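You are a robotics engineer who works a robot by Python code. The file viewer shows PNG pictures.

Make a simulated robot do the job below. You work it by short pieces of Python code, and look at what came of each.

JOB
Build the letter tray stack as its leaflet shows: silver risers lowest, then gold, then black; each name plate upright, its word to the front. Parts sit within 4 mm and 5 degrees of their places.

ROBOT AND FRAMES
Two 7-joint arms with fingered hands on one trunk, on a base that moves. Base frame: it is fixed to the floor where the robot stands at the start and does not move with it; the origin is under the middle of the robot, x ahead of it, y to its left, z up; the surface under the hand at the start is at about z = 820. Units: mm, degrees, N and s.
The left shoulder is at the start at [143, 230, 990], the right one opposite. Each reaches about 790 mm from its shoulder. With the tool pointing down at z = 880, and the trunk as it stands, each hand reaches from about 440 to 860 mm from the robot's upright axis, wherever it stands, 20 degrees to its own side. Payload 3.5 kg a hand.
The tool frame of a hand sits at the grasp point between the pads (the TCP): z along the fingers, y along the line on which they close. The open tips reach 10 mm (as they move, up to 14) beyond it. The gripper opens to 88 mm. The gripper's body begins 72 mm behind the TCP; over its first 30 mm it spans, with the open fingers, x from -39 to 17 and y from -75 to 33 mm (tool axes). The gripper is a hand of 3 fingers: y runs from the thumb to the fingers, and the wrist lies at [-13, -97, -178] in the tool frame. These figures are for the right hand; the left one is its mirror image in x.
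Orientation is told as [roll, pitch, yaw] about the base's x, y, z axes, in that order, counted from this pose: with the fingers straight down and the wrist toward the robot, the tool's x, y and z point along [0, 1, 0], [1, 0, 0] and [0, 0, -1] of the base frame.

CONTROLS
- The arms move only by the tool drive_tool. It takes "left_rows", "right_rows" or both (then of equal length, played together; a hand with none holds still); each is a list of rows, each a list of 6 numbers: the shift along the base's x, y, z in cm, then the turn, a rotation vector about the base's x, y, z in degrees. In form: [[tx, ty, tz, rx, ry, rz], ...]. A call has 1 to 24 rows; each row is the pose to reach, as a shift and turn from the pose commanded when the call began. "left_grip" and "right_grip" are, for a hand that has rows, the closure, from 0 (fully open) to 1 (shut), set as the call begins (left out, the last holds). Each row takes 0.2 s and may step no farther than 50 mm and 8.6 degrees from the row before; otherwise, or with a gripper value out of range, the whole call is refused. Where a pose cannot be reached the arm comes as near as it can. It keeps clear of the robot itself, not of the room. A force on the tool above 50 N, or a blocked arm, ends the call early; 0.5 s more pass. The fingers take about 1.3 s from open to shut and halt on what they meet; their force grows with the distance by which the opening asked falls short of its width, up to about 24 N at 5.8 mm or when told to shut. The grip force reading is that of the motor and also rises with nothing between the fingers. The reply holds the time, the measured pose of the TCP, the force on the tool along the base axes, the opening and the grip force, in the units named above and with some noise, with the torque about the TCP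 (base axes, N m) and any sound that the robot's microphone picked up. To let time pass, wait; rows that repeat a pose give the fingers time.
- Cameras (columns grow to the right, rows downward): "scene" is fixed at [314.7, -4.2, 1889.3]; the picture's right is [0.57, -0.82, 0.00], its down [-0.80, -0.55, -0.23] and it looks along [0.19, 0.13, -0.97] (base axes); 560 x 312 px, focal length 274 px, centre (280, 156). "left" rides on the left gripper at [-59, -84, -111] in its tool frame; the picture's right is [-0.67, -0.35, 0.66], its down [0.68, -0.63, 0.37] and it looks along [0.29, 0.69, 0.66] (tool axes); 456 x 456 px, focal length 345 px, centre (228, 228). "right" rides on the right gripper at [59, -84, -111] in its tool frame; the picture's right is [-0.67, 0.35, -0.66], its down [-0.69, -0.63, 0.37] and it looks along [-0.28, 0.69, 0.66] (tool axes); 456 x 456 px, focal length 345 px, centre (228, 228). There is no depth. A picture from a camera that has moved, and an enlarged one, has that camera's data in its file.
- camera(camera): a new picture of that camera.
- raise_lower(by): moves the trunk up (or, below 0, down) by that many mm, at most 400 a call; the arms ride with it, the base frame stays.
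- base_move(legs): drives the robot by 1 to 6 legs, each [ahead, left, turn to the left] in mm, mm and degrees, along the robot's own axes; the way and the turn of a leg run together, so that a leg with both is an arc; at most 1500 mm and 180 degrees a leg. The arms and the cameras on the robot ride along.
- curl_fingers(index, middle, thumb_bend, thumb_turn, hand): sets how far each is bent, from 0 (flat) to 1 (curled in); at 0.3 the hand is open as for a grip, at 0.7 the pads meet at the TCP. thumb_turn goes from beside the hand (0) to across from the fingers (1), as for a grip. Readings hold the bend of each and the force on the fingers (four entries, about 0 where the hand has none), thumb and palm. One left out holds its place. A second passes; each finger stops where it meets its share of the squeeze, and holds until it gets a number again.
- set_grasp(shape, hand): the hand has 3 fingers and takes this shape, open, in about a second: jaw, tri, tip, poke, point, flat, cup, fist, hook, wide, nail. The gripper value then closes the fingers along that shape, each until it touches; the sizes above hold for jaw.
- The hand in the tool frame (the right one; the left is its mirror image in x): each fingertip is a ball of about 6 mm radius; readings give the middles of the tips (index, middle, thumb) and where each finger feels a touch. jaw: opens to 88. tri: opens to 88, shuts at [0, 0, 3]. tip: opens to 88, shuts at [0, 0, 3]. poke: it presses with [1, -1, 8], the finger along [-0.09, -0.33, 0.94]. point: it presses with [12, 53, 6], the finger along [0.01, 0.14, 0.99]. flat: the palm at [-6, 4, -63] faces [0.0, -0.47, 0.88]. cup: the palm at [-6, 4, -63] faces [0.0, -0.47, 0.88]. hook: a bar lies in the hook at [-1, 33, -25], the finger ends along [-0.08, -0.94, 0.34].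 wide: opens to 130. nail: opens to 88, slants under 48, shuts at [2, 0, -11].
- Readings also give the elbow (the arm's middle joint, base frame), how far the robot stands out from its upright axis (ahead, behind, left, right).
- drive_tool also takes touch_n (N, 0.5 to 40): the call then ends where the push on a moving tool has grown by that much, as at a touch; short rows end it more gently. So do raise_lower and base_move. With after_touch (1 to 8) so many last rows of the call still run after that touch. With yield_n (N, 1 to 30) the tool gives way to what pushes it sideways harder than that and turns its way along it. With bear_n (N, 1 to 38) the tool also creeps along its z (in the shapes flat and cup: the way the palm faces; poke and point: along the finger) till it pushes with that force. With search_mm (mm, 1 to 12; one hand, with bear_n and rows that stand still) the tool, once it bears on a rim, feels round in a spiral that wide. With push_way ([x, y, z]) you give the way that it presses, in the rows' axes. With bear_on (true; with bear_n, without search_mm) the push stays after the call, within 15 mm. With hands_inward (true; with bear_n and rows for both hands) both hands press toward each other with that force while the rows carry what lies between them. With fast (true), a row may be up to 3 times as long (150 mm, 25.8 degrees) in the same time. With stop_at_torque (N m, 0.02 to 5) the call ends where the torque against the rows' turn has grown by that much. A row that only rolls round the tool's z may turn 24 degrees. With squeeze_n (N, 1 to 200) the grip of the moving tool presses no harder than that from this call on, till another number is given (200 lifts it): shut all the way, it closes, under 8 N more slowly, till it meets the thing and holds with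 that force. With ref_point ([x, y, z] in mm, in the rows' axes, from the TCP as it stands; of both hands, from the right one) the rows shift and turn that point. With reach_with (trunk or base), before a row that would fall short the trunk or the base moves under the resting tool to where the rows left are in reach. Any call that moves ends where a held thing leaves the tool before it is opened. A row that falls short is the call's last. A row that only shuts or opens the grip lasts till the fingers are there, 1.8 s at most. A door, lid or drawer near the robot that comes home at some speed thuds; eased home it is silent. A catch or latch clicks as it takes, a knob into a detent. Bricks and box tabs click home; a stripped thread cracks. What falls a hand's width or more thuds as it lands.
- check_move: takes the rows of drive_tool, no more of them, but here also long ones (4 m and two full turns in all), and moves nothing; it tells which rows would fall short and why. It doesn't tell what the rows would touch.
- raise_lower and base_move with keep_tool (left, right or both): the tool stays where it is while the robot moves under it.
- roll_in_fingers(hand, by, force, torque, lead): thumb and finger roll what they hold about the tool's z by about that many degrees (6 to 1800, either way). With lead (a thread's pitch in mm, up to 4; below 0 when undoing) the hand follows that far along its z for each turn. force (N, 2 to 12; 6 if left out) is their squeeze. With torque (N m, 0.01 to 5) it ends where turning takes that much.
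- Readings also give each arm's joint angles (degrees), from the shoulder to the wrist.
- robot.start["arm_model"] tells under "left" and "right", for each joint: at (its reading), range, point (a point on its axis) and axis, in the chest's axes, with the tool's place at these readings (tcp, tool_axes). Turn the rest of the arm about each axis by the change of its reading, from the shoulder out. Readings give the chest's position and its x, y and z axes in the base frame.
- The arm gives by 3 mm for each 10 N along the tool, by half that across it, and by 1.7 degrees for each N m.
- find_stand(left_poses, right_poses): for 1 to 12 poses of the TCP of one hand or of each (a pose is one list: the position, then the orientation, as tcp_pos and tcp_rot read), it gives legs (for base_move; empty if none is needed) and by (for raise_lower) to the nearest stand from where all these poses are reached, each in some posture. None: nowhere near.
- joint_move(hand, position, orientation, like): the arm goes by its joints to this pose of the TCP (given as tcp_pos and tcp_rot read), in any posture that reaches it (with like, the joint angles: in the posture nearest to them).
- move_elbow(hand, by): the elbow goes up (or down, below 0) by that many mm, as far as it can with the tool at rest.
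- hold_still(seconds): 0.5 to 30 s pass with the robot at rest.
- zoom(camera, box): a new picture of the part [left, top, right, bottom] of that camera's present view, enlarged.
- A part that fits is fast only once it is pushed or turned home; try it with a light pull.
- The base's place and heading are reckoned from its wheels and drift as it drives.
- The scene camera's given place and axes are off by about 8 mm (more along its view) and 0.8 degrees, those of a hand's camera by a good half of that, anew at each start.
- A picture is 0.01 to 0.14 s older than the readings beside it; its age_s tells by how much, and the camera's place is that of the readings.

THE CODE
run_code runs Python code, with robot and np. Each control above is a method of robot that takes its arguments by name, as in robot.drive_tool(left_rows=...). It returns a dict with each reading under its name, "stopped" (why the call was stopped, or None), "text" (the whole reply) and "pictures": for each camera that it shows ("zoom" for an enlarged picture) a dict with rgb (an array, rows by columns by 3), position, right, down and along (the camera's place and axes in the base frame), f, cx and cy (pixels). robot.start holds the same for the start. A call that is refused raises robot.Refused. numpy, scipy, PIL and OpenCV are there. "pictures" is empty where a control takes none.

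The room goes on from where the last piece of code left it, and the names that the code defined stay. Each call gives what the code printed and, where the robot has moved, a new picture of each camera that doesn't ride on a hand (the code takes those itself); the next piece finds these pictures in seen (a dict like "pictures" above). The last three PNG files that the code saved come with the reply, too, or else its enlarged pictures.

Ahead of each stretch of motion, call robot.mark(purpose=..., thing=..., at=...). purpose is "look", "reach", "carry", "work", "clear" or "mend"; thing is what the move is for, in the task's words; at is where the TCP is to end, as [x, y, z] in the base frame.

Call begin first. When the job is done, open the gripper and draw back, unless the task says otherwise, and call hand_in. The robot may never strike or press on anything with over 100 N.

Request:
begin()

```text
The code runs in /workdir/runs/start0.
clock: 0.0
left_tcp_pos: [499.2, 252.9, 1133.9]
left_tcp_rot: [-0.1, 0.2, 0.0]
left_contact_force: [0.6, -0.6, -0.4]
left_ft_torque: [0.01, 0.01, -0.03]
left_gripper_width: 87.5
left_grasp_force: 0.0
left_shape: jaw
left_bend: [0.3, 0.3, 0.3, 0.97]
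left_finger forces: [0.0, 0.0, 0.0, 0.1, 0.0, 0.0]
left_fingertips: [[-4.8, 48.7, 2.2], [8.9, 49.7, 2.9], [-0.6, -50.1, 1.8]]
left_joint angles: [135.9, 85.0, -56.5, 102.4, 146.9, -134.7, 100.3]
left_elbow: [287.5, 456.5, 1127.8]
right_tcp_pos: [495.8, -207.8, 1112.6]
right_tcp_rot: [0.0, 0.1, 0.1]
right_contact_force: [-0.4, -0.4, -1.4]
right_ft_torque: [-0.01, 0.02, 0.01]
right_gripper_width: 87.6
right_grasp_force: 0.1
right_shape: jaw
right_bend: [0.3, 0.3, 0.3, 0.97]
right_finger forces: [0.0, 0.0, 0.1, 0.1, 0.1, 0.0]
right_fingertips: [[4.9, 47.9, 1.9], [-9.3, 50.1, 2.7], [-0.5, -49.5, 0.6]]
right_joint angles: [139.5, 82.2, -63.3, 107.9, -127.4, 127.3, -166.7]
right_elbow: [296.0, -440.7, 1141.4]
trunk travel left (down, up): [-75.0, 380.0]
robot x, y, heading: [1.6, 0.2, -0.1]
stands out: [562.0, 244.0, 527.0, 512.0]
chest position: [85.0, 0.6, 978.7]
chest axes: [[0.9282, 0.0, -0.3722], [0.0, 1.0, -0.0001], [0.3722, 0.0001, 0.9282]]
at 0 s; pictures: scene
```

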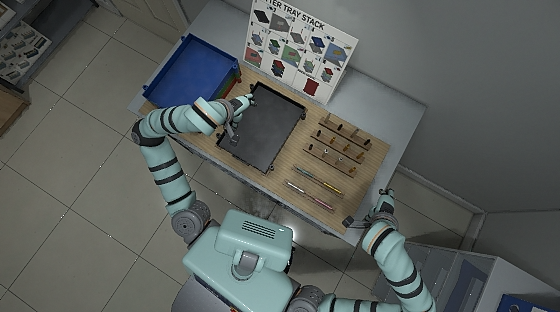

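```python
from PIL import Image
import json
def save(p,name,scale=1):
    im=Image.fromarray(np.asarray(p['rgb']).astype(np.uint8))
    if scale!=1: im=im.resize((int(im.width*scale),int(im.height*scale)),Image.LANCZOS)
    im.save(name)
r=robot.zoom(camera='scene',box=[235,0,365,110])
p=r['pictures']['zoom']; print(p['rgb'].shape,{k:v for k,v in p.items() if k!='rgb'})
save(p,'z1.png')
r=robot.zoom(camera='scene',box=[270,100,400,230])
save(r['pictures']['zoom'],'z2.png')
r=robot.zoom(camera='scene',box=[130,20,320,190])
save(r['pictures']['zoom'],'z3.png')
print(robot.start.keys())
print(robot.start['arm_model'])
```

```text
(312, 560, 3) {'position': array([ 314.7,   -4.2, 1889.3]), 'right': array([ 0.5681, -0.8229,  0.    ]), 'down': array([-0.8001, -0.5523, -0.2342]), 'along': array([ 0.1927,  0.133 , -0.9722]), 'f': 778.7, 'cx': 223.3, 'cy': 442.5, 'age_s': 0.033}
dict_keys(['stopped', 'text', 'clock', 'left_tcp_pos', 'left_tcp_rot', 'left_contact_force', 'left_ft_torque', 'left_gripper_width', 'left_grasp_force', 'left_shape', 'left_bend', 'left_finger forces', 'left_fingertips', 'left_joint angles', 'left_elbow', 'right_tcp_pos', 'right_tcp_rot', 'right_contact_force', 'right_ft_torque', 'right_gripper_width', 'right_grasp_force', 'right_shape', 'right_bend', 'right_finger forces', 'right_fingertips', 'right_joint angles', 'right_elbow', 'trunk travel left (down, up)', 'robot x, y, heading', 'stands out', 'chest position', 'chest axes', 'pictures', 'arm_model'])
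{'left': {'at': [135.86, 85.0, -56.53, 102.38, 146.91, -134.68, 100.32], 'range': [[-66.0, 170.0], [-23.0, 147.0], [-147.0, 147.0], [2.0, 144.0], [-164.0, 164.0], [-164.0, 164.0], [-172.0, 172.0]], 'point': [[35.3, 172.9, 0.0], [49.1, 230.2, 32.8], [72.6, 302.8, 81.0], [131.5, 455.7, 216.7], [147.0, 407.4, 298.1], [162.5, 264.0, 428.5], [209.6, 264.0, 400.2]], 'axis': [[0.0014, -0.9553, -0.2956], [-0.7206, -0.2059, 0.6621], [-0.2606, -0.8045, -0.5338], [0.9555, -0.1355, -0.2622], [-0.0795, 0.7374, -0.6707], [-0.8673, 0.1543, -0.4733], [-0.8575, -0.0003, 0.5145]], 'slides': [False, False, False, False, False, False, False], 'tcp': [319.0, 251.4, 300.0], 'tool_axes': [[-0.0006, 1.0, -0.0005], [0.9269, 0.0008, 0.3752], [0.3752, -0.0003, -0.9269]]}, 'right': {'at': [139.51, 82.23, -63.26, 107.93, -127.45, 127.27, -166.71], 'range': [[-66.0, 170.0], [-23.0, 147.0], [-147.0, 147.0], [2.0, 144.0], [-164.0, 164.0], [-164.0, 164.0], [-172.0, 172.0]], 'point': [[35.4, -173.1, 0.0], [48.1, -230.2, 33.5], [72.7, -299.9, 85.5], [135.1, -444.3, 228.7], [152.2, -383.5, 300.9], [169.3, -221.2, 406.5], [216.4, -221.2, 378.2]], 'axis': [[-0.0013, -0.9554, 0.2954], [0.7632, -0.1918, -0.617], [0.2715, -0.7714, 0.5756], [-0.9454, -0.1018, 0.3095], [0.0879, 0.8351, 0.543], [0.3261, 0.8429, -0.428], [0.8574, 0.0003, -0.5147]], 'slides': [False, False, False, False, False, False, False], 'tcp': [325.8, -208.4, 277.9], 'tool_axes': [[-0.0004, 1.0, 0.0], [0.9271, 0.0003, 0.3749], [0.3749, 0.0002, -0.9271]]}}
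at 0 s; pictures: z1.png, z2.png, z3.png
```

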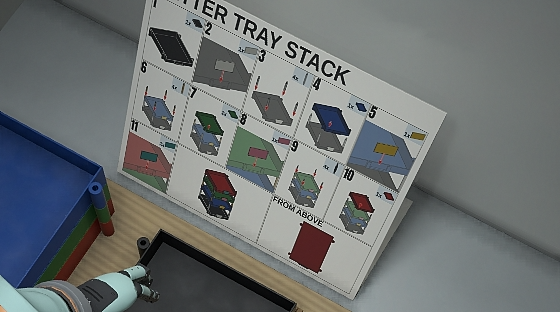

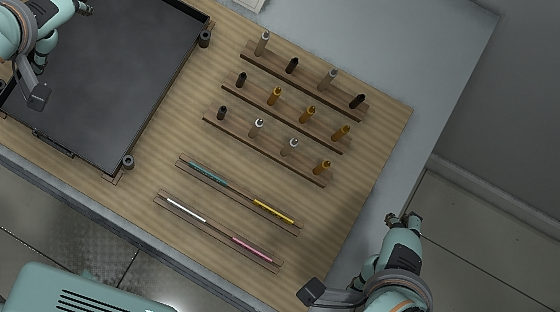

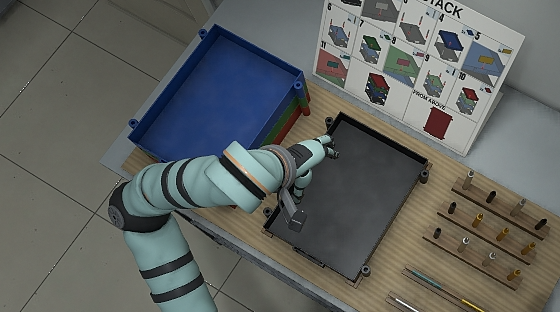

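```python
import cv2
def zoomp(cam,box):
    r=robot.zoom(camera=cam,box=box); return r['pictures']['zoom']
def campic(cam):
    r=robot.camera(camera=cam); return r['pictures'][cam]
def proj(p,X):
    X=np.asarray(X,float); d=X-np.asarray(p['position'])
    z=d@np.asarray(p['along'])
    return np.stack([p['cx']+p['f']*(d@np.asarray(p['right']))/z, p['cy']+p['f']*(d@np.asarray(p['down']))/z],-1)
def ray(p,u,v):
    d=np.asarray(p['along'])+np.asarray(p['right'])*(u-p['cx'])/p['f']+np.asarray(p['down'])*(v-p['cy'])/p['f']
    return d/np.linalg.norm(d)
def onz(p,u,v,z):
    d=ray(p,u,v); o=np.asarray(p['position']); return o+d*(z-o[2])/d[2]
# mosaic of the scene camera at 6x
def mosaic(cam,box,S=6,W=560,H=312):
    l,t,rr,b=box
    out=np.zeros(((b-t)*S,(rr-l)*S,3),np.float32); wt=np.zeros(out.shape[:2],np.float32)
    base=campic(cam)
    w=W/S; h=H/S
    xs=np.arange(l,rr,w*0.92); ys=np.arange(t,b,h*0.92)
    for x in xs:
        for y in ys:
            x0=min(x,W-w); y0=min(y,H-h)
            z=zoomp(cam,[float(x0),float(y0),float(x0+w),float(y0+h)])
            s=z['f']/base['f']
            # zoom pixel -> mosaic pixel
            a=S/s
            M=np.array([[a,0,(base['cx']-l)*S-z['cx']*a],[0,a,(base['cy']-t)*S-z['cy']*a]])
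            im=cv2.warpAffine(z['rgb'].astype(np.float32),M,(out.shape[1],out.shape[0]),flags=cv2.INTER_LINEAR)
            m=cv2.warpAffine(np.ones(z['rgb'].shape[:2],np.float32),M,(out.shape[1],out.shape[0]),flags=cv2.INTER_LINEAR)
            out+=im; wt+=m
    out/=np.maximum(wt,1e-3)[...,None]
    p=dict(base); p['rgb']=np.clip(out,0,255).astype(np.uint8); p['f']=base['f']*S; p['cx']=(base['cx']-l)*S; p['cy']=(base['cy']-t)*S
    return p
M0=mosaic('scene',[120,0,430,260])
print(M0['rgb'].shape)
Image.fromarray(M0['rgb'][0:660,700:1500]).save('leaf.png')
save(campic('left'),'l.png',2); save(campic('right'),'r.png',2)
```

```text
(1560, 1860, 3)
at 0 s; pictures: leaf.png, l.png, r.png
```

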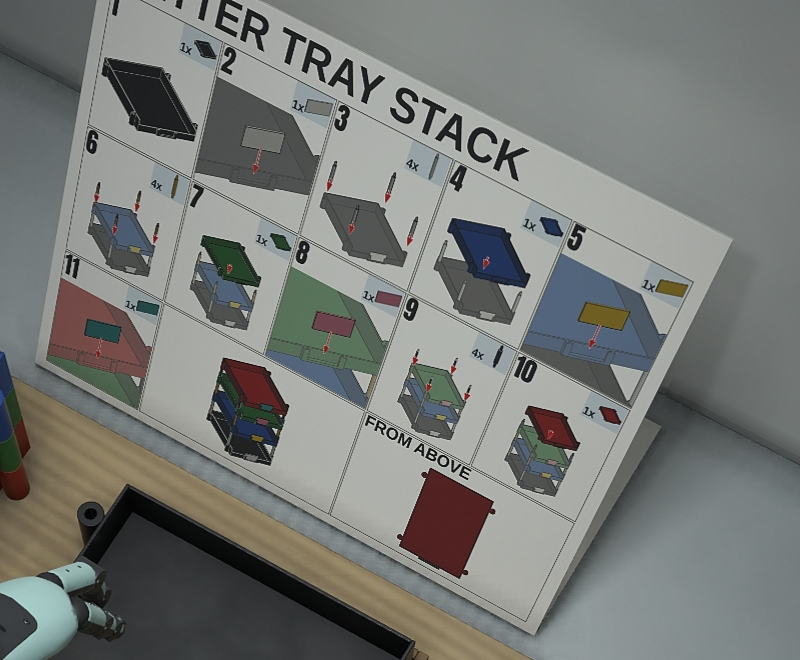

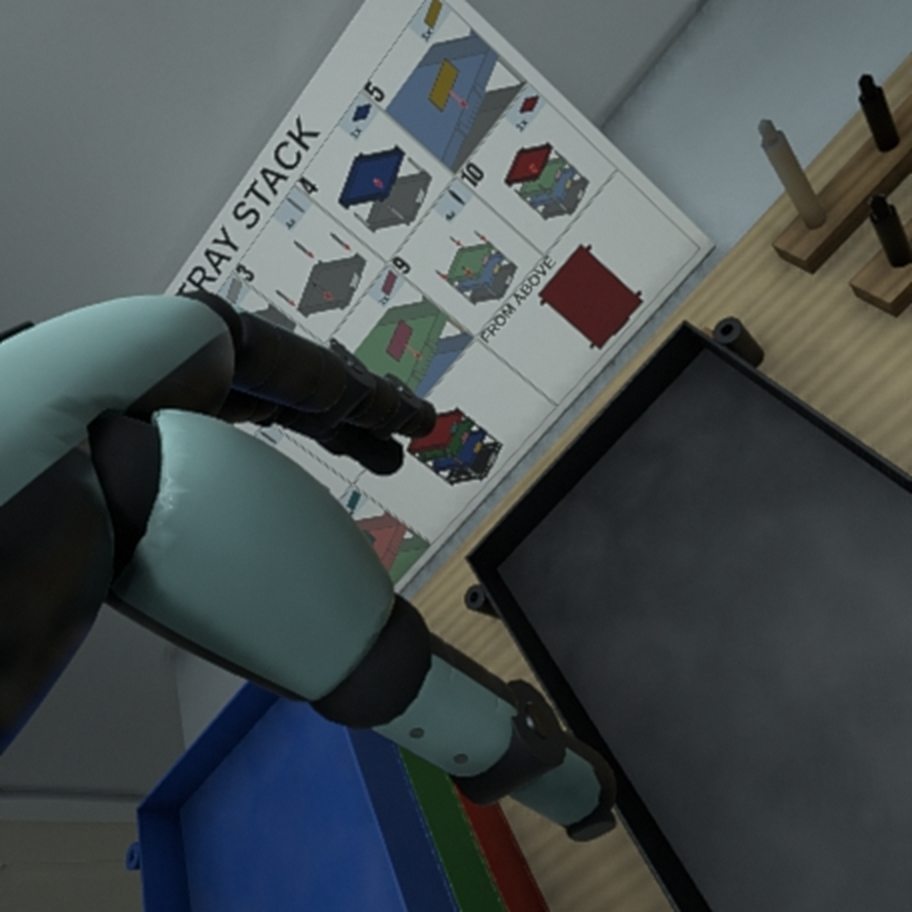

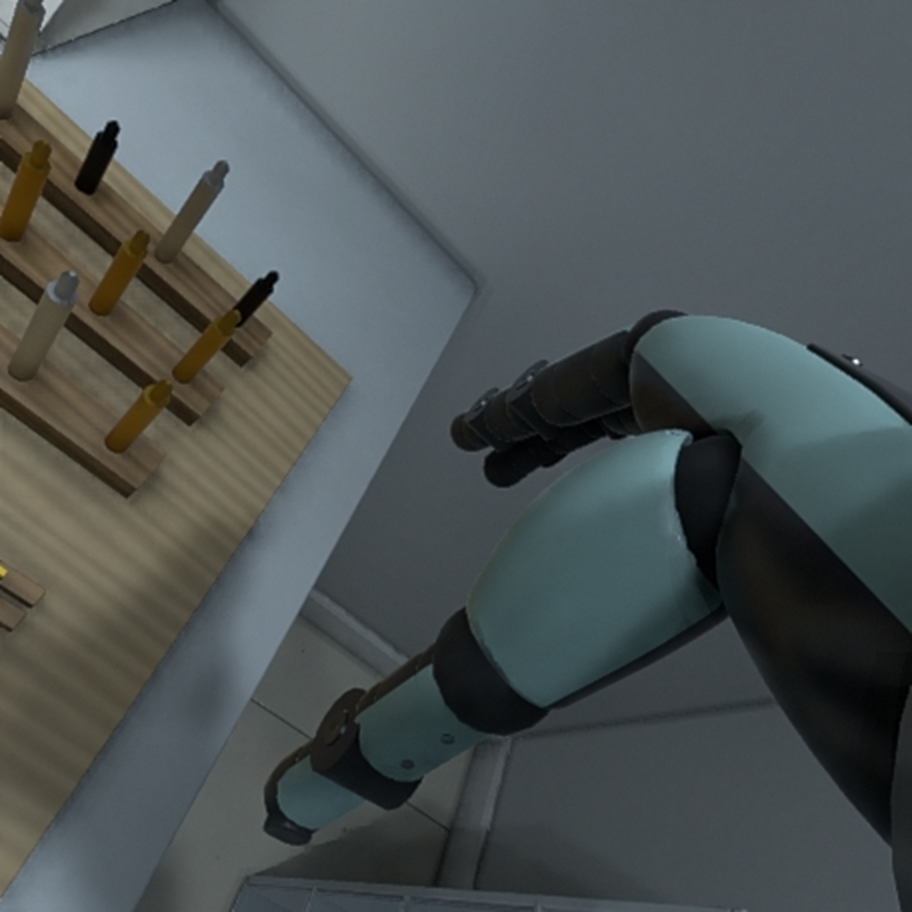

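```python
def ortho(p,z,xr,yr,s=2.0,grid=50):
    # image: up=+x, left=+y
    xs=np.arange(xr[1],xr[0],-1/s); ys=np.arange(yr[1],yr[0],-1/s)
    X,Y=np.meshgrid(xs,ys,indexing='ij')
    uv=proj(p,np.stack([X,Y,np.full_like(X,z)],-1)).astype(np.float32)
    im=cv2.remap(p['rgb'],uv[...,0]-0.5,uv[...,1]-0.5,cv2.INTER_CUBIC).copy()
    if grid:
        for x in np.arange(np.ceil(xr[0]/grid)*grid,xr[1],grid):
            r=int(round((xr[1]-x)*s)); cv2.line(im,(0,r),(10,r),(255,255,0),1); cv2.putText(im,str(int(x)),(12,r+4),0,0.4,(255,255,0),1)
            for y in np.arange(np.ceil(yr[0]/grid)*grid,yr[1],grid):
                c=int(round((yr[1]-y)*s)); cv2.drawMarker(im,(c,r),(255,255,0),cv2.MARKER_CROSS,5,1)
        for y in np.arange(np.ceil(yr[0]/grid)*grid,yr[1],grid):
            c=int(round((yr[1]-y)*s)); cv2.putText(im,str(int(y)),(c-12,12),0,0.4,(255,255,0),1)
    return im
def gam(im,g=0.7): return (255*(np.asarray(im)/255.0)**g).astype(np.uint8)
Image.fromarray(gam(ortho(M0,820,(250,850),(-300,750),1.5))).save('o.png')
src=np.float32([[87,127],[635,408],[527,620],[46,364]])+np.float32([700,0])
dst=np.float32([[20,500],[1520,500],[1520,1100],[20,1100]])
H=cv2.getPerspectiveTransform(np.float32([[87,127],[635,408],[527,620],[46,364]])+np.float32([700,0]),np.float32([[20,420],[1520,420],[1520,1120],[20,1120]]))
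Image.fromarray(cv2.warpPerspective(M0['rgb'],H,(1560,1160),flags=cv2.INTER_CUBIC)).save('leaf.png')
```

```text
at 0 s; pictures: o.png, leaf.png
```

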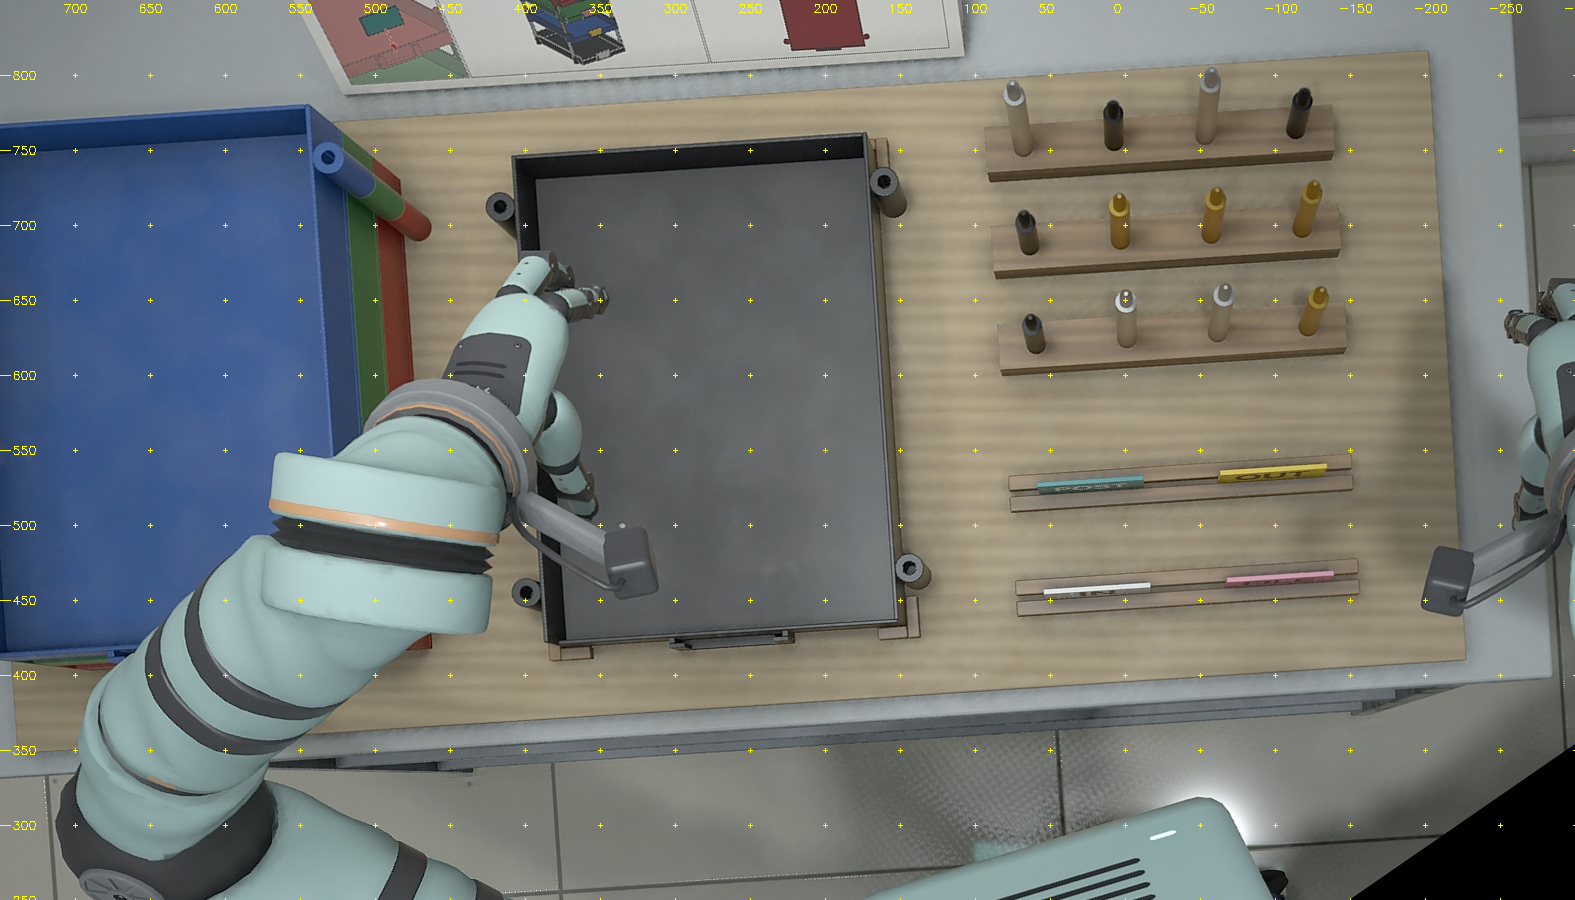

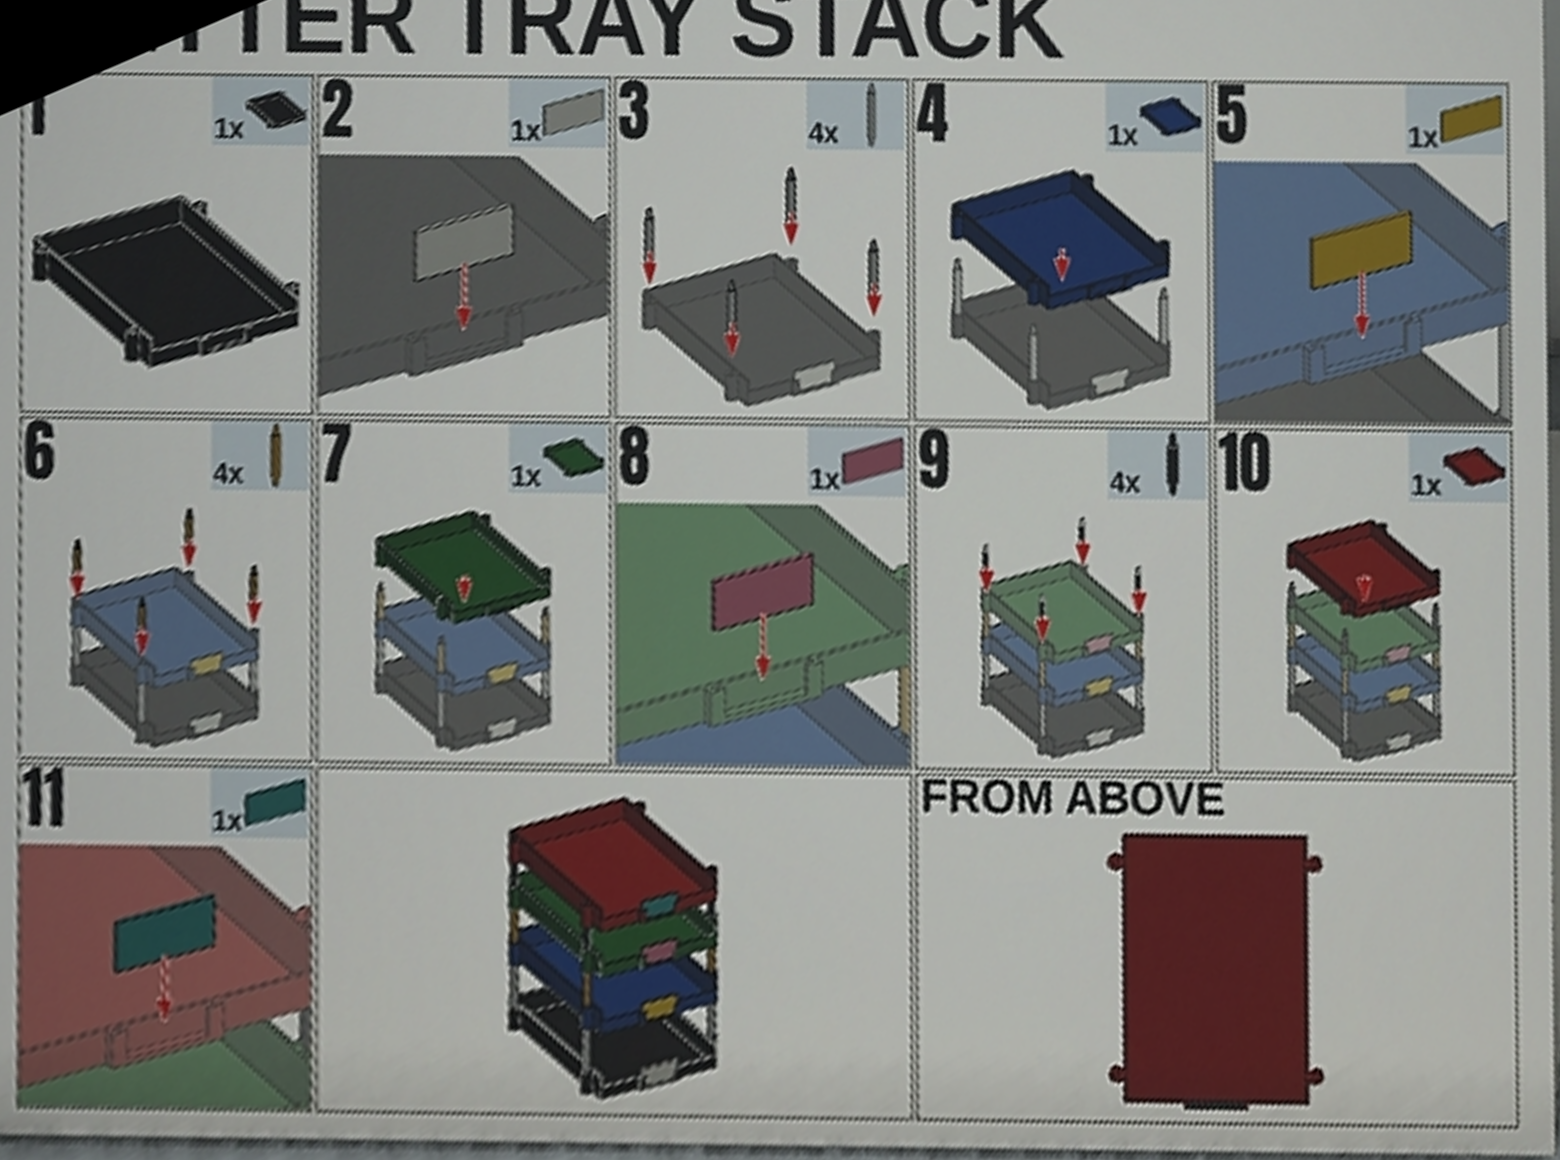

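```python
Image.fromarray(gam(ortho(M0,820,(420,570),(-170,100),5,grid=0))).save('o1.png')
Image.fromarray(gam(ortho(M0,820,(580,820),(-170,120),4.5,grid=0))).save('o2.png')
Image.fromarray(gam(ortho(M0,820,(390,500),(110,420),4.5,grid=0),0.55)).save('o3.png')
```

```text
at 0 s; pictures: o1.png, o2.png, o3.png
```

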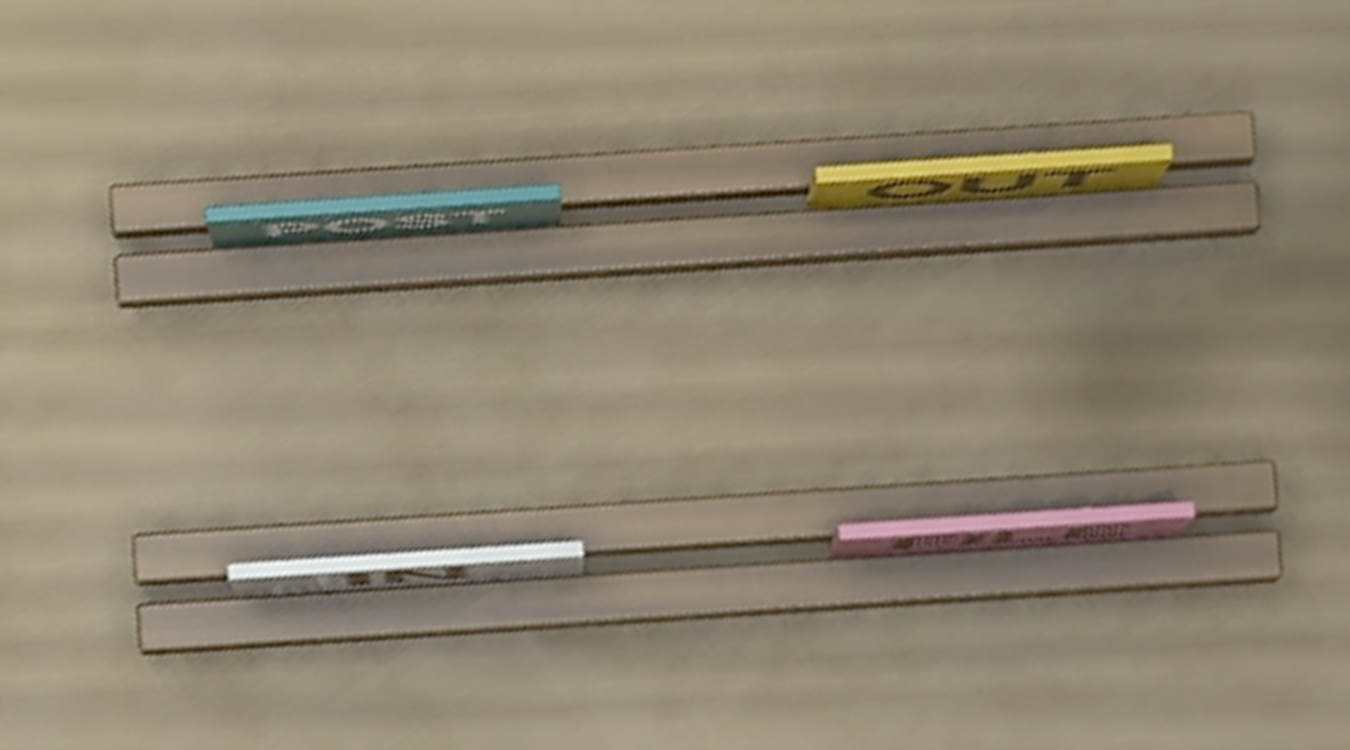

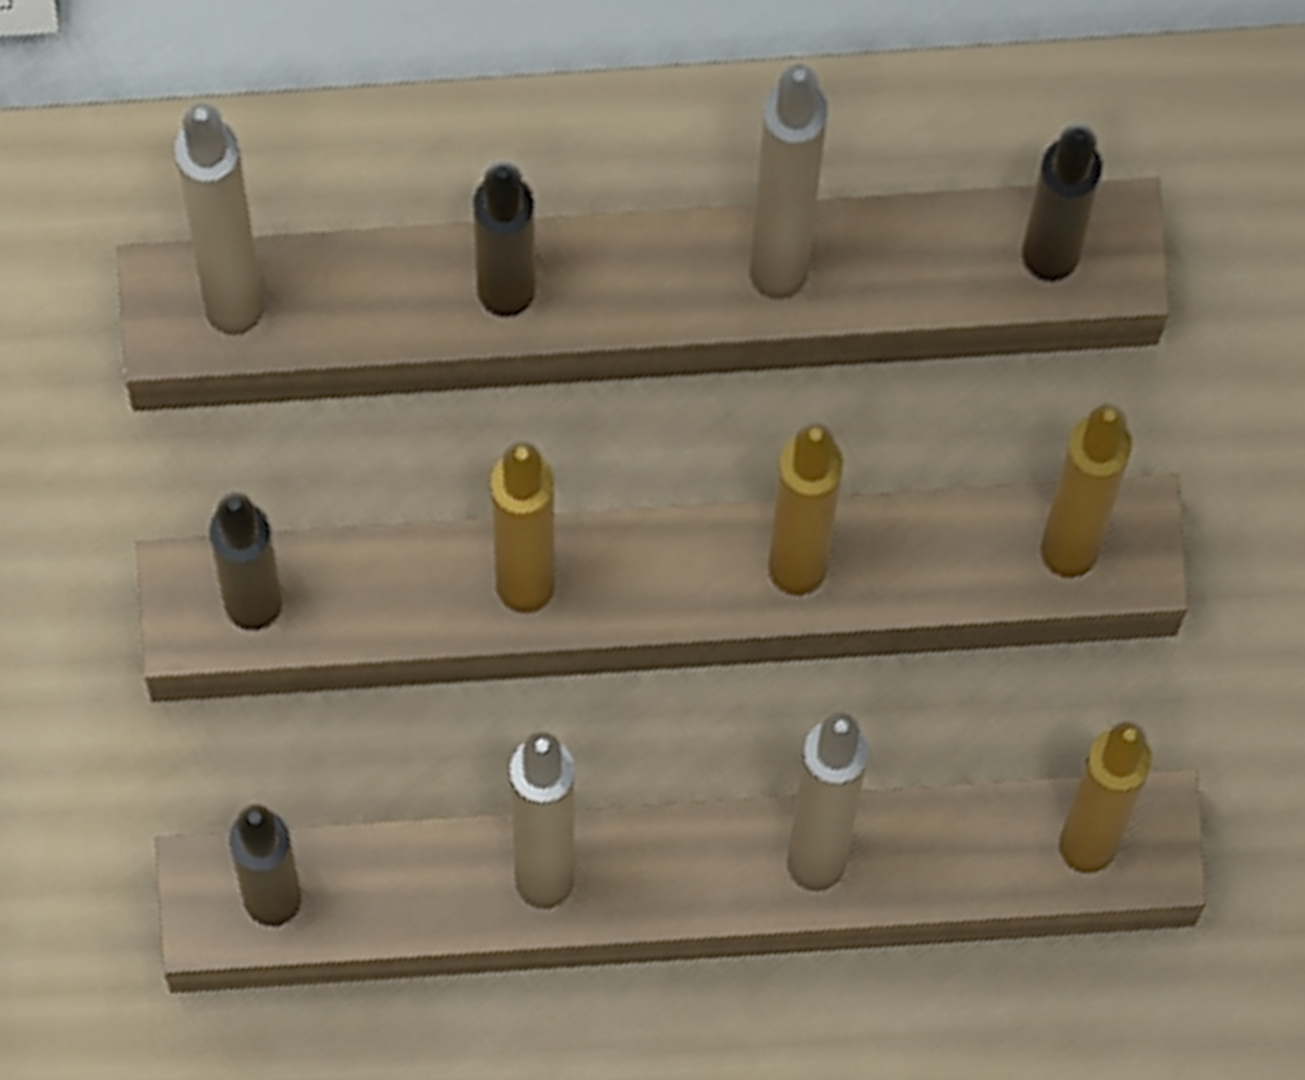

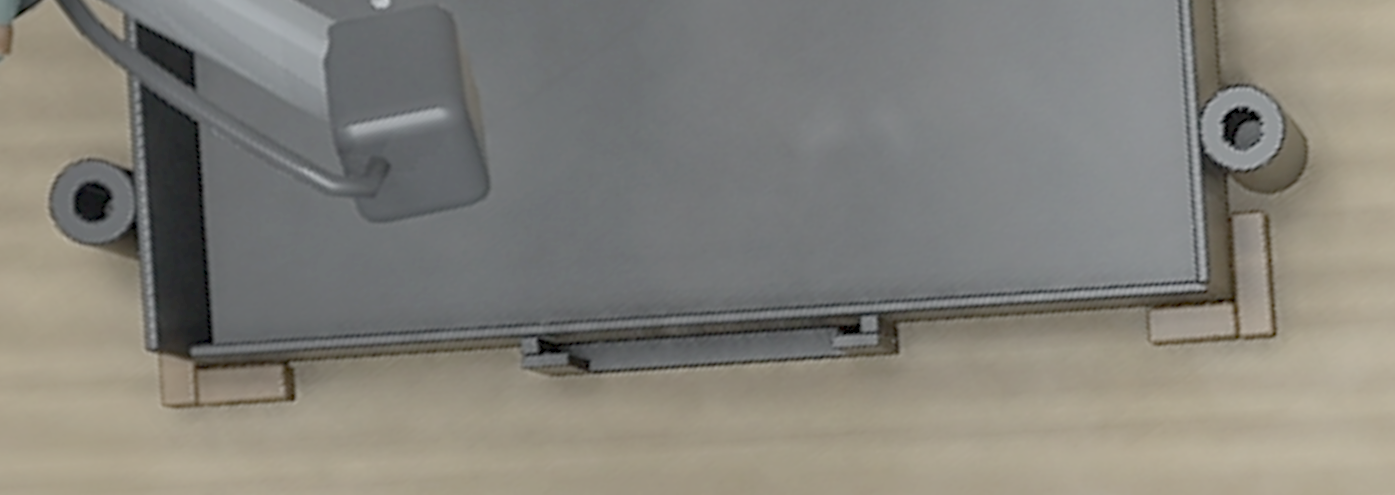

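```python
import time,pickle
t0=time.time()
def mos(cam,box,S=4):
    W,H=(560,312) if cam=='scene' else (456,456)
    return mosaic(cam,box,S,W,H)
L0=mos('left',[0,0,456,456],3); R0=mos('right',[0,0,240,330],4)
print(time.time()-t0)
Image.fromarray(gam(L0['rgb'])).save('l.png'); Image.fromarray(gam(R0['rgb'])).save('r.png')
r=robot.camera(camera='right'); print(r.keys()); print({k:v for k,v in r['pictures']['right'].items() if k!='rgb'})
r=robot.camera(camera='right'); print({k:v for k,v in r['pictures']['right'].items() if k!='rgb'}); print(r['text'])
```

```text
11.234582901000977
dict_keys(['stopped', 'text', 'taken', 'pictures'])
{'position': array([ 411.7, -149.6, 1222.9]), 'right': array([ 0.3475, -0.672 ,  0.654 ]), 'down': array([-0.6319, -0.6832, -0.3662]), 'along': array([ 0.6928, -0.286 , -0.662 ]), 'f': 345.2, 'cx': 228.0, 'cy': 228.0, 'age_s': 0.036}
{'position': array([ 411.7, -149.6, 1222.9]), 'right': array([ 0.3475, -0.672 ,  0.654 ]), 'down': array([-0.6319, -0.6832, -0.3662]), 'along': array([ 0.6928, -0.286 , -0.662 ]), 'f': 345.2, 'cx': 228.0, 'cy': 228.0, 'age_s': 0.036}
taken
at 0 s; pictures: l.png, r.png
```

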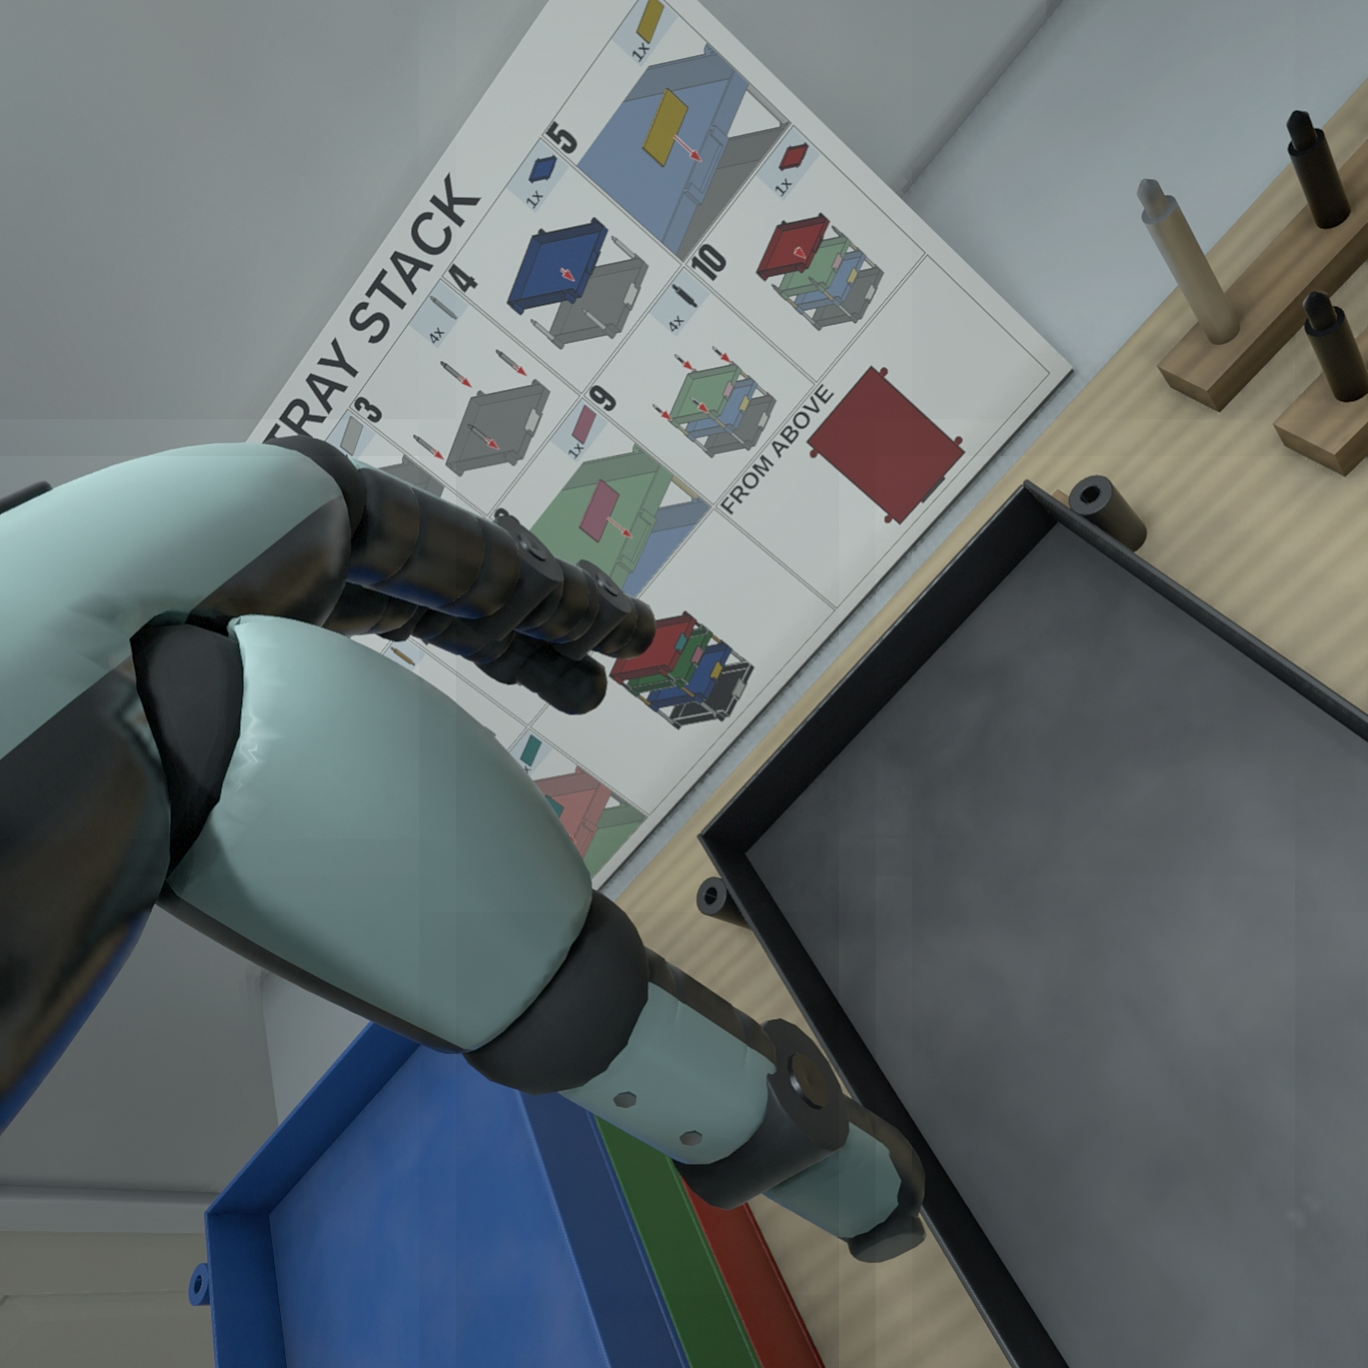

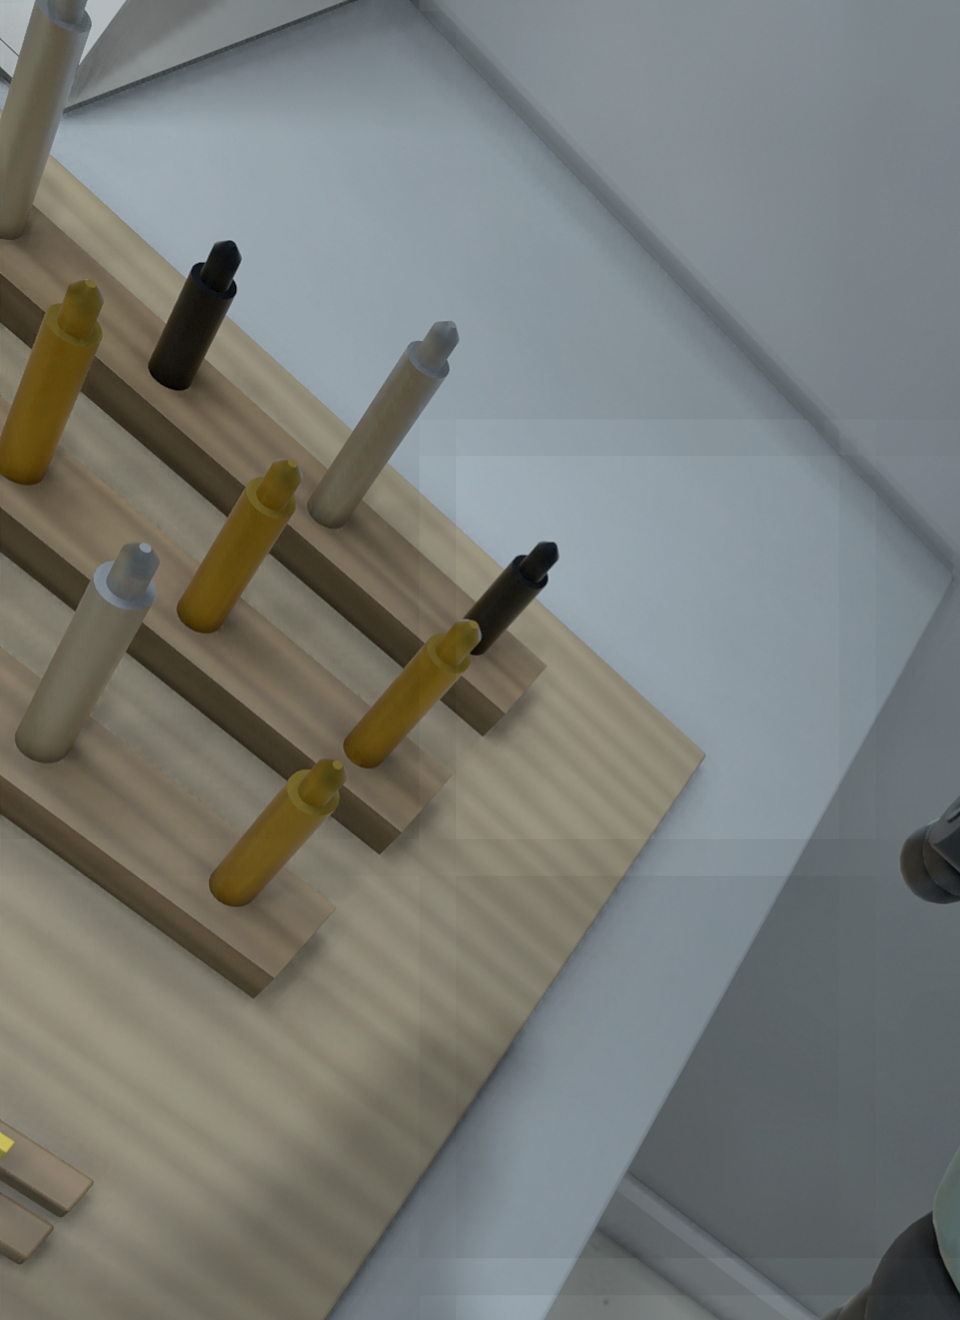

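```python
def crop(p,c,hw,s=3,g=0.6,marks=None):
    u0,v0=int(c[0]-hw),int(c[1]-hw)
    M=np.float32([[s,0,(-u0+0.5)*s-0.5],[0,s,(-v0+0.5)*s-0.5]])
    im=gam(cv2.warpAffine(p['rgb'],M,(2*hw*s,2*hw*s),flags=cv2.INTER_CUBIC),g).copy()
    st=10 if hw<=60 else 20
    for u in range((u0//st+1)*st,u0+2*hw,st):
        x=int((u-u0)*s); cv2.line(im,(x,0),(x,6),(255,255,0),1)
        if u%(2*st)==0: cv2.putText(im,str(u),(x-14,18),0,0.38,(255,255,0),1)
    for v in range((v0//st+1)*st,v0+2*hw,st):
        y=int((v-v0)*s); cv2.line(im,(0,y),(6,y),(255,255,0),1)
        if v%(2*st)==0: cv2.putText(im,str(v),(8,y+4),0,0.38,(255,255,0),1)
    if marks is not None:
        for m in np.atleast_2d(marks):
            x,y=(m[0]-u0)*s-0.5,(m[1]-v0)*s-0.5
            if abs(x)<1e4 and abs(y)<1e4: cv2.circle(im,(int(round(x*16)),int(round(y*16))),int(1.2*16),(255,0,0),-1,cv2.LINE_AA,4)
    return im
def tile(ims,n=4):
    h=max(i.shape[0] for i in ims); w=max(i.shape[1] for i in ims)
    rows=(len(ims)+n-1)//n
    out=np.zeros((rows*h,min(n,len(ims))*w,3),np.uint8)
    for k,i in enumerate(ims): out[(k//n)*h:(k//n)*h+i.shape[0],(k%n)*w:(k%n)*w+i.shape[1]]=i
    return out
def S(im,name): Image.fromarray(im).save(name)
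S(gam(ortho(M0,820,(650,800),(110,580),3,grid=0),0.55),'o1.png')
S(gam(ortho(M0,820,(340,800),(440,900),2.5,grid=0),0.6),'o2.png')
S(tile([crop(L0,c,50,4,0.5) for c in [(1070,505),(720,870),(215,1250),(1190,380),(1310,440),(1150,200)]],3),'c.png')
```

```text
at 0 s; pictures: o1.png, o2.png, c.png
```

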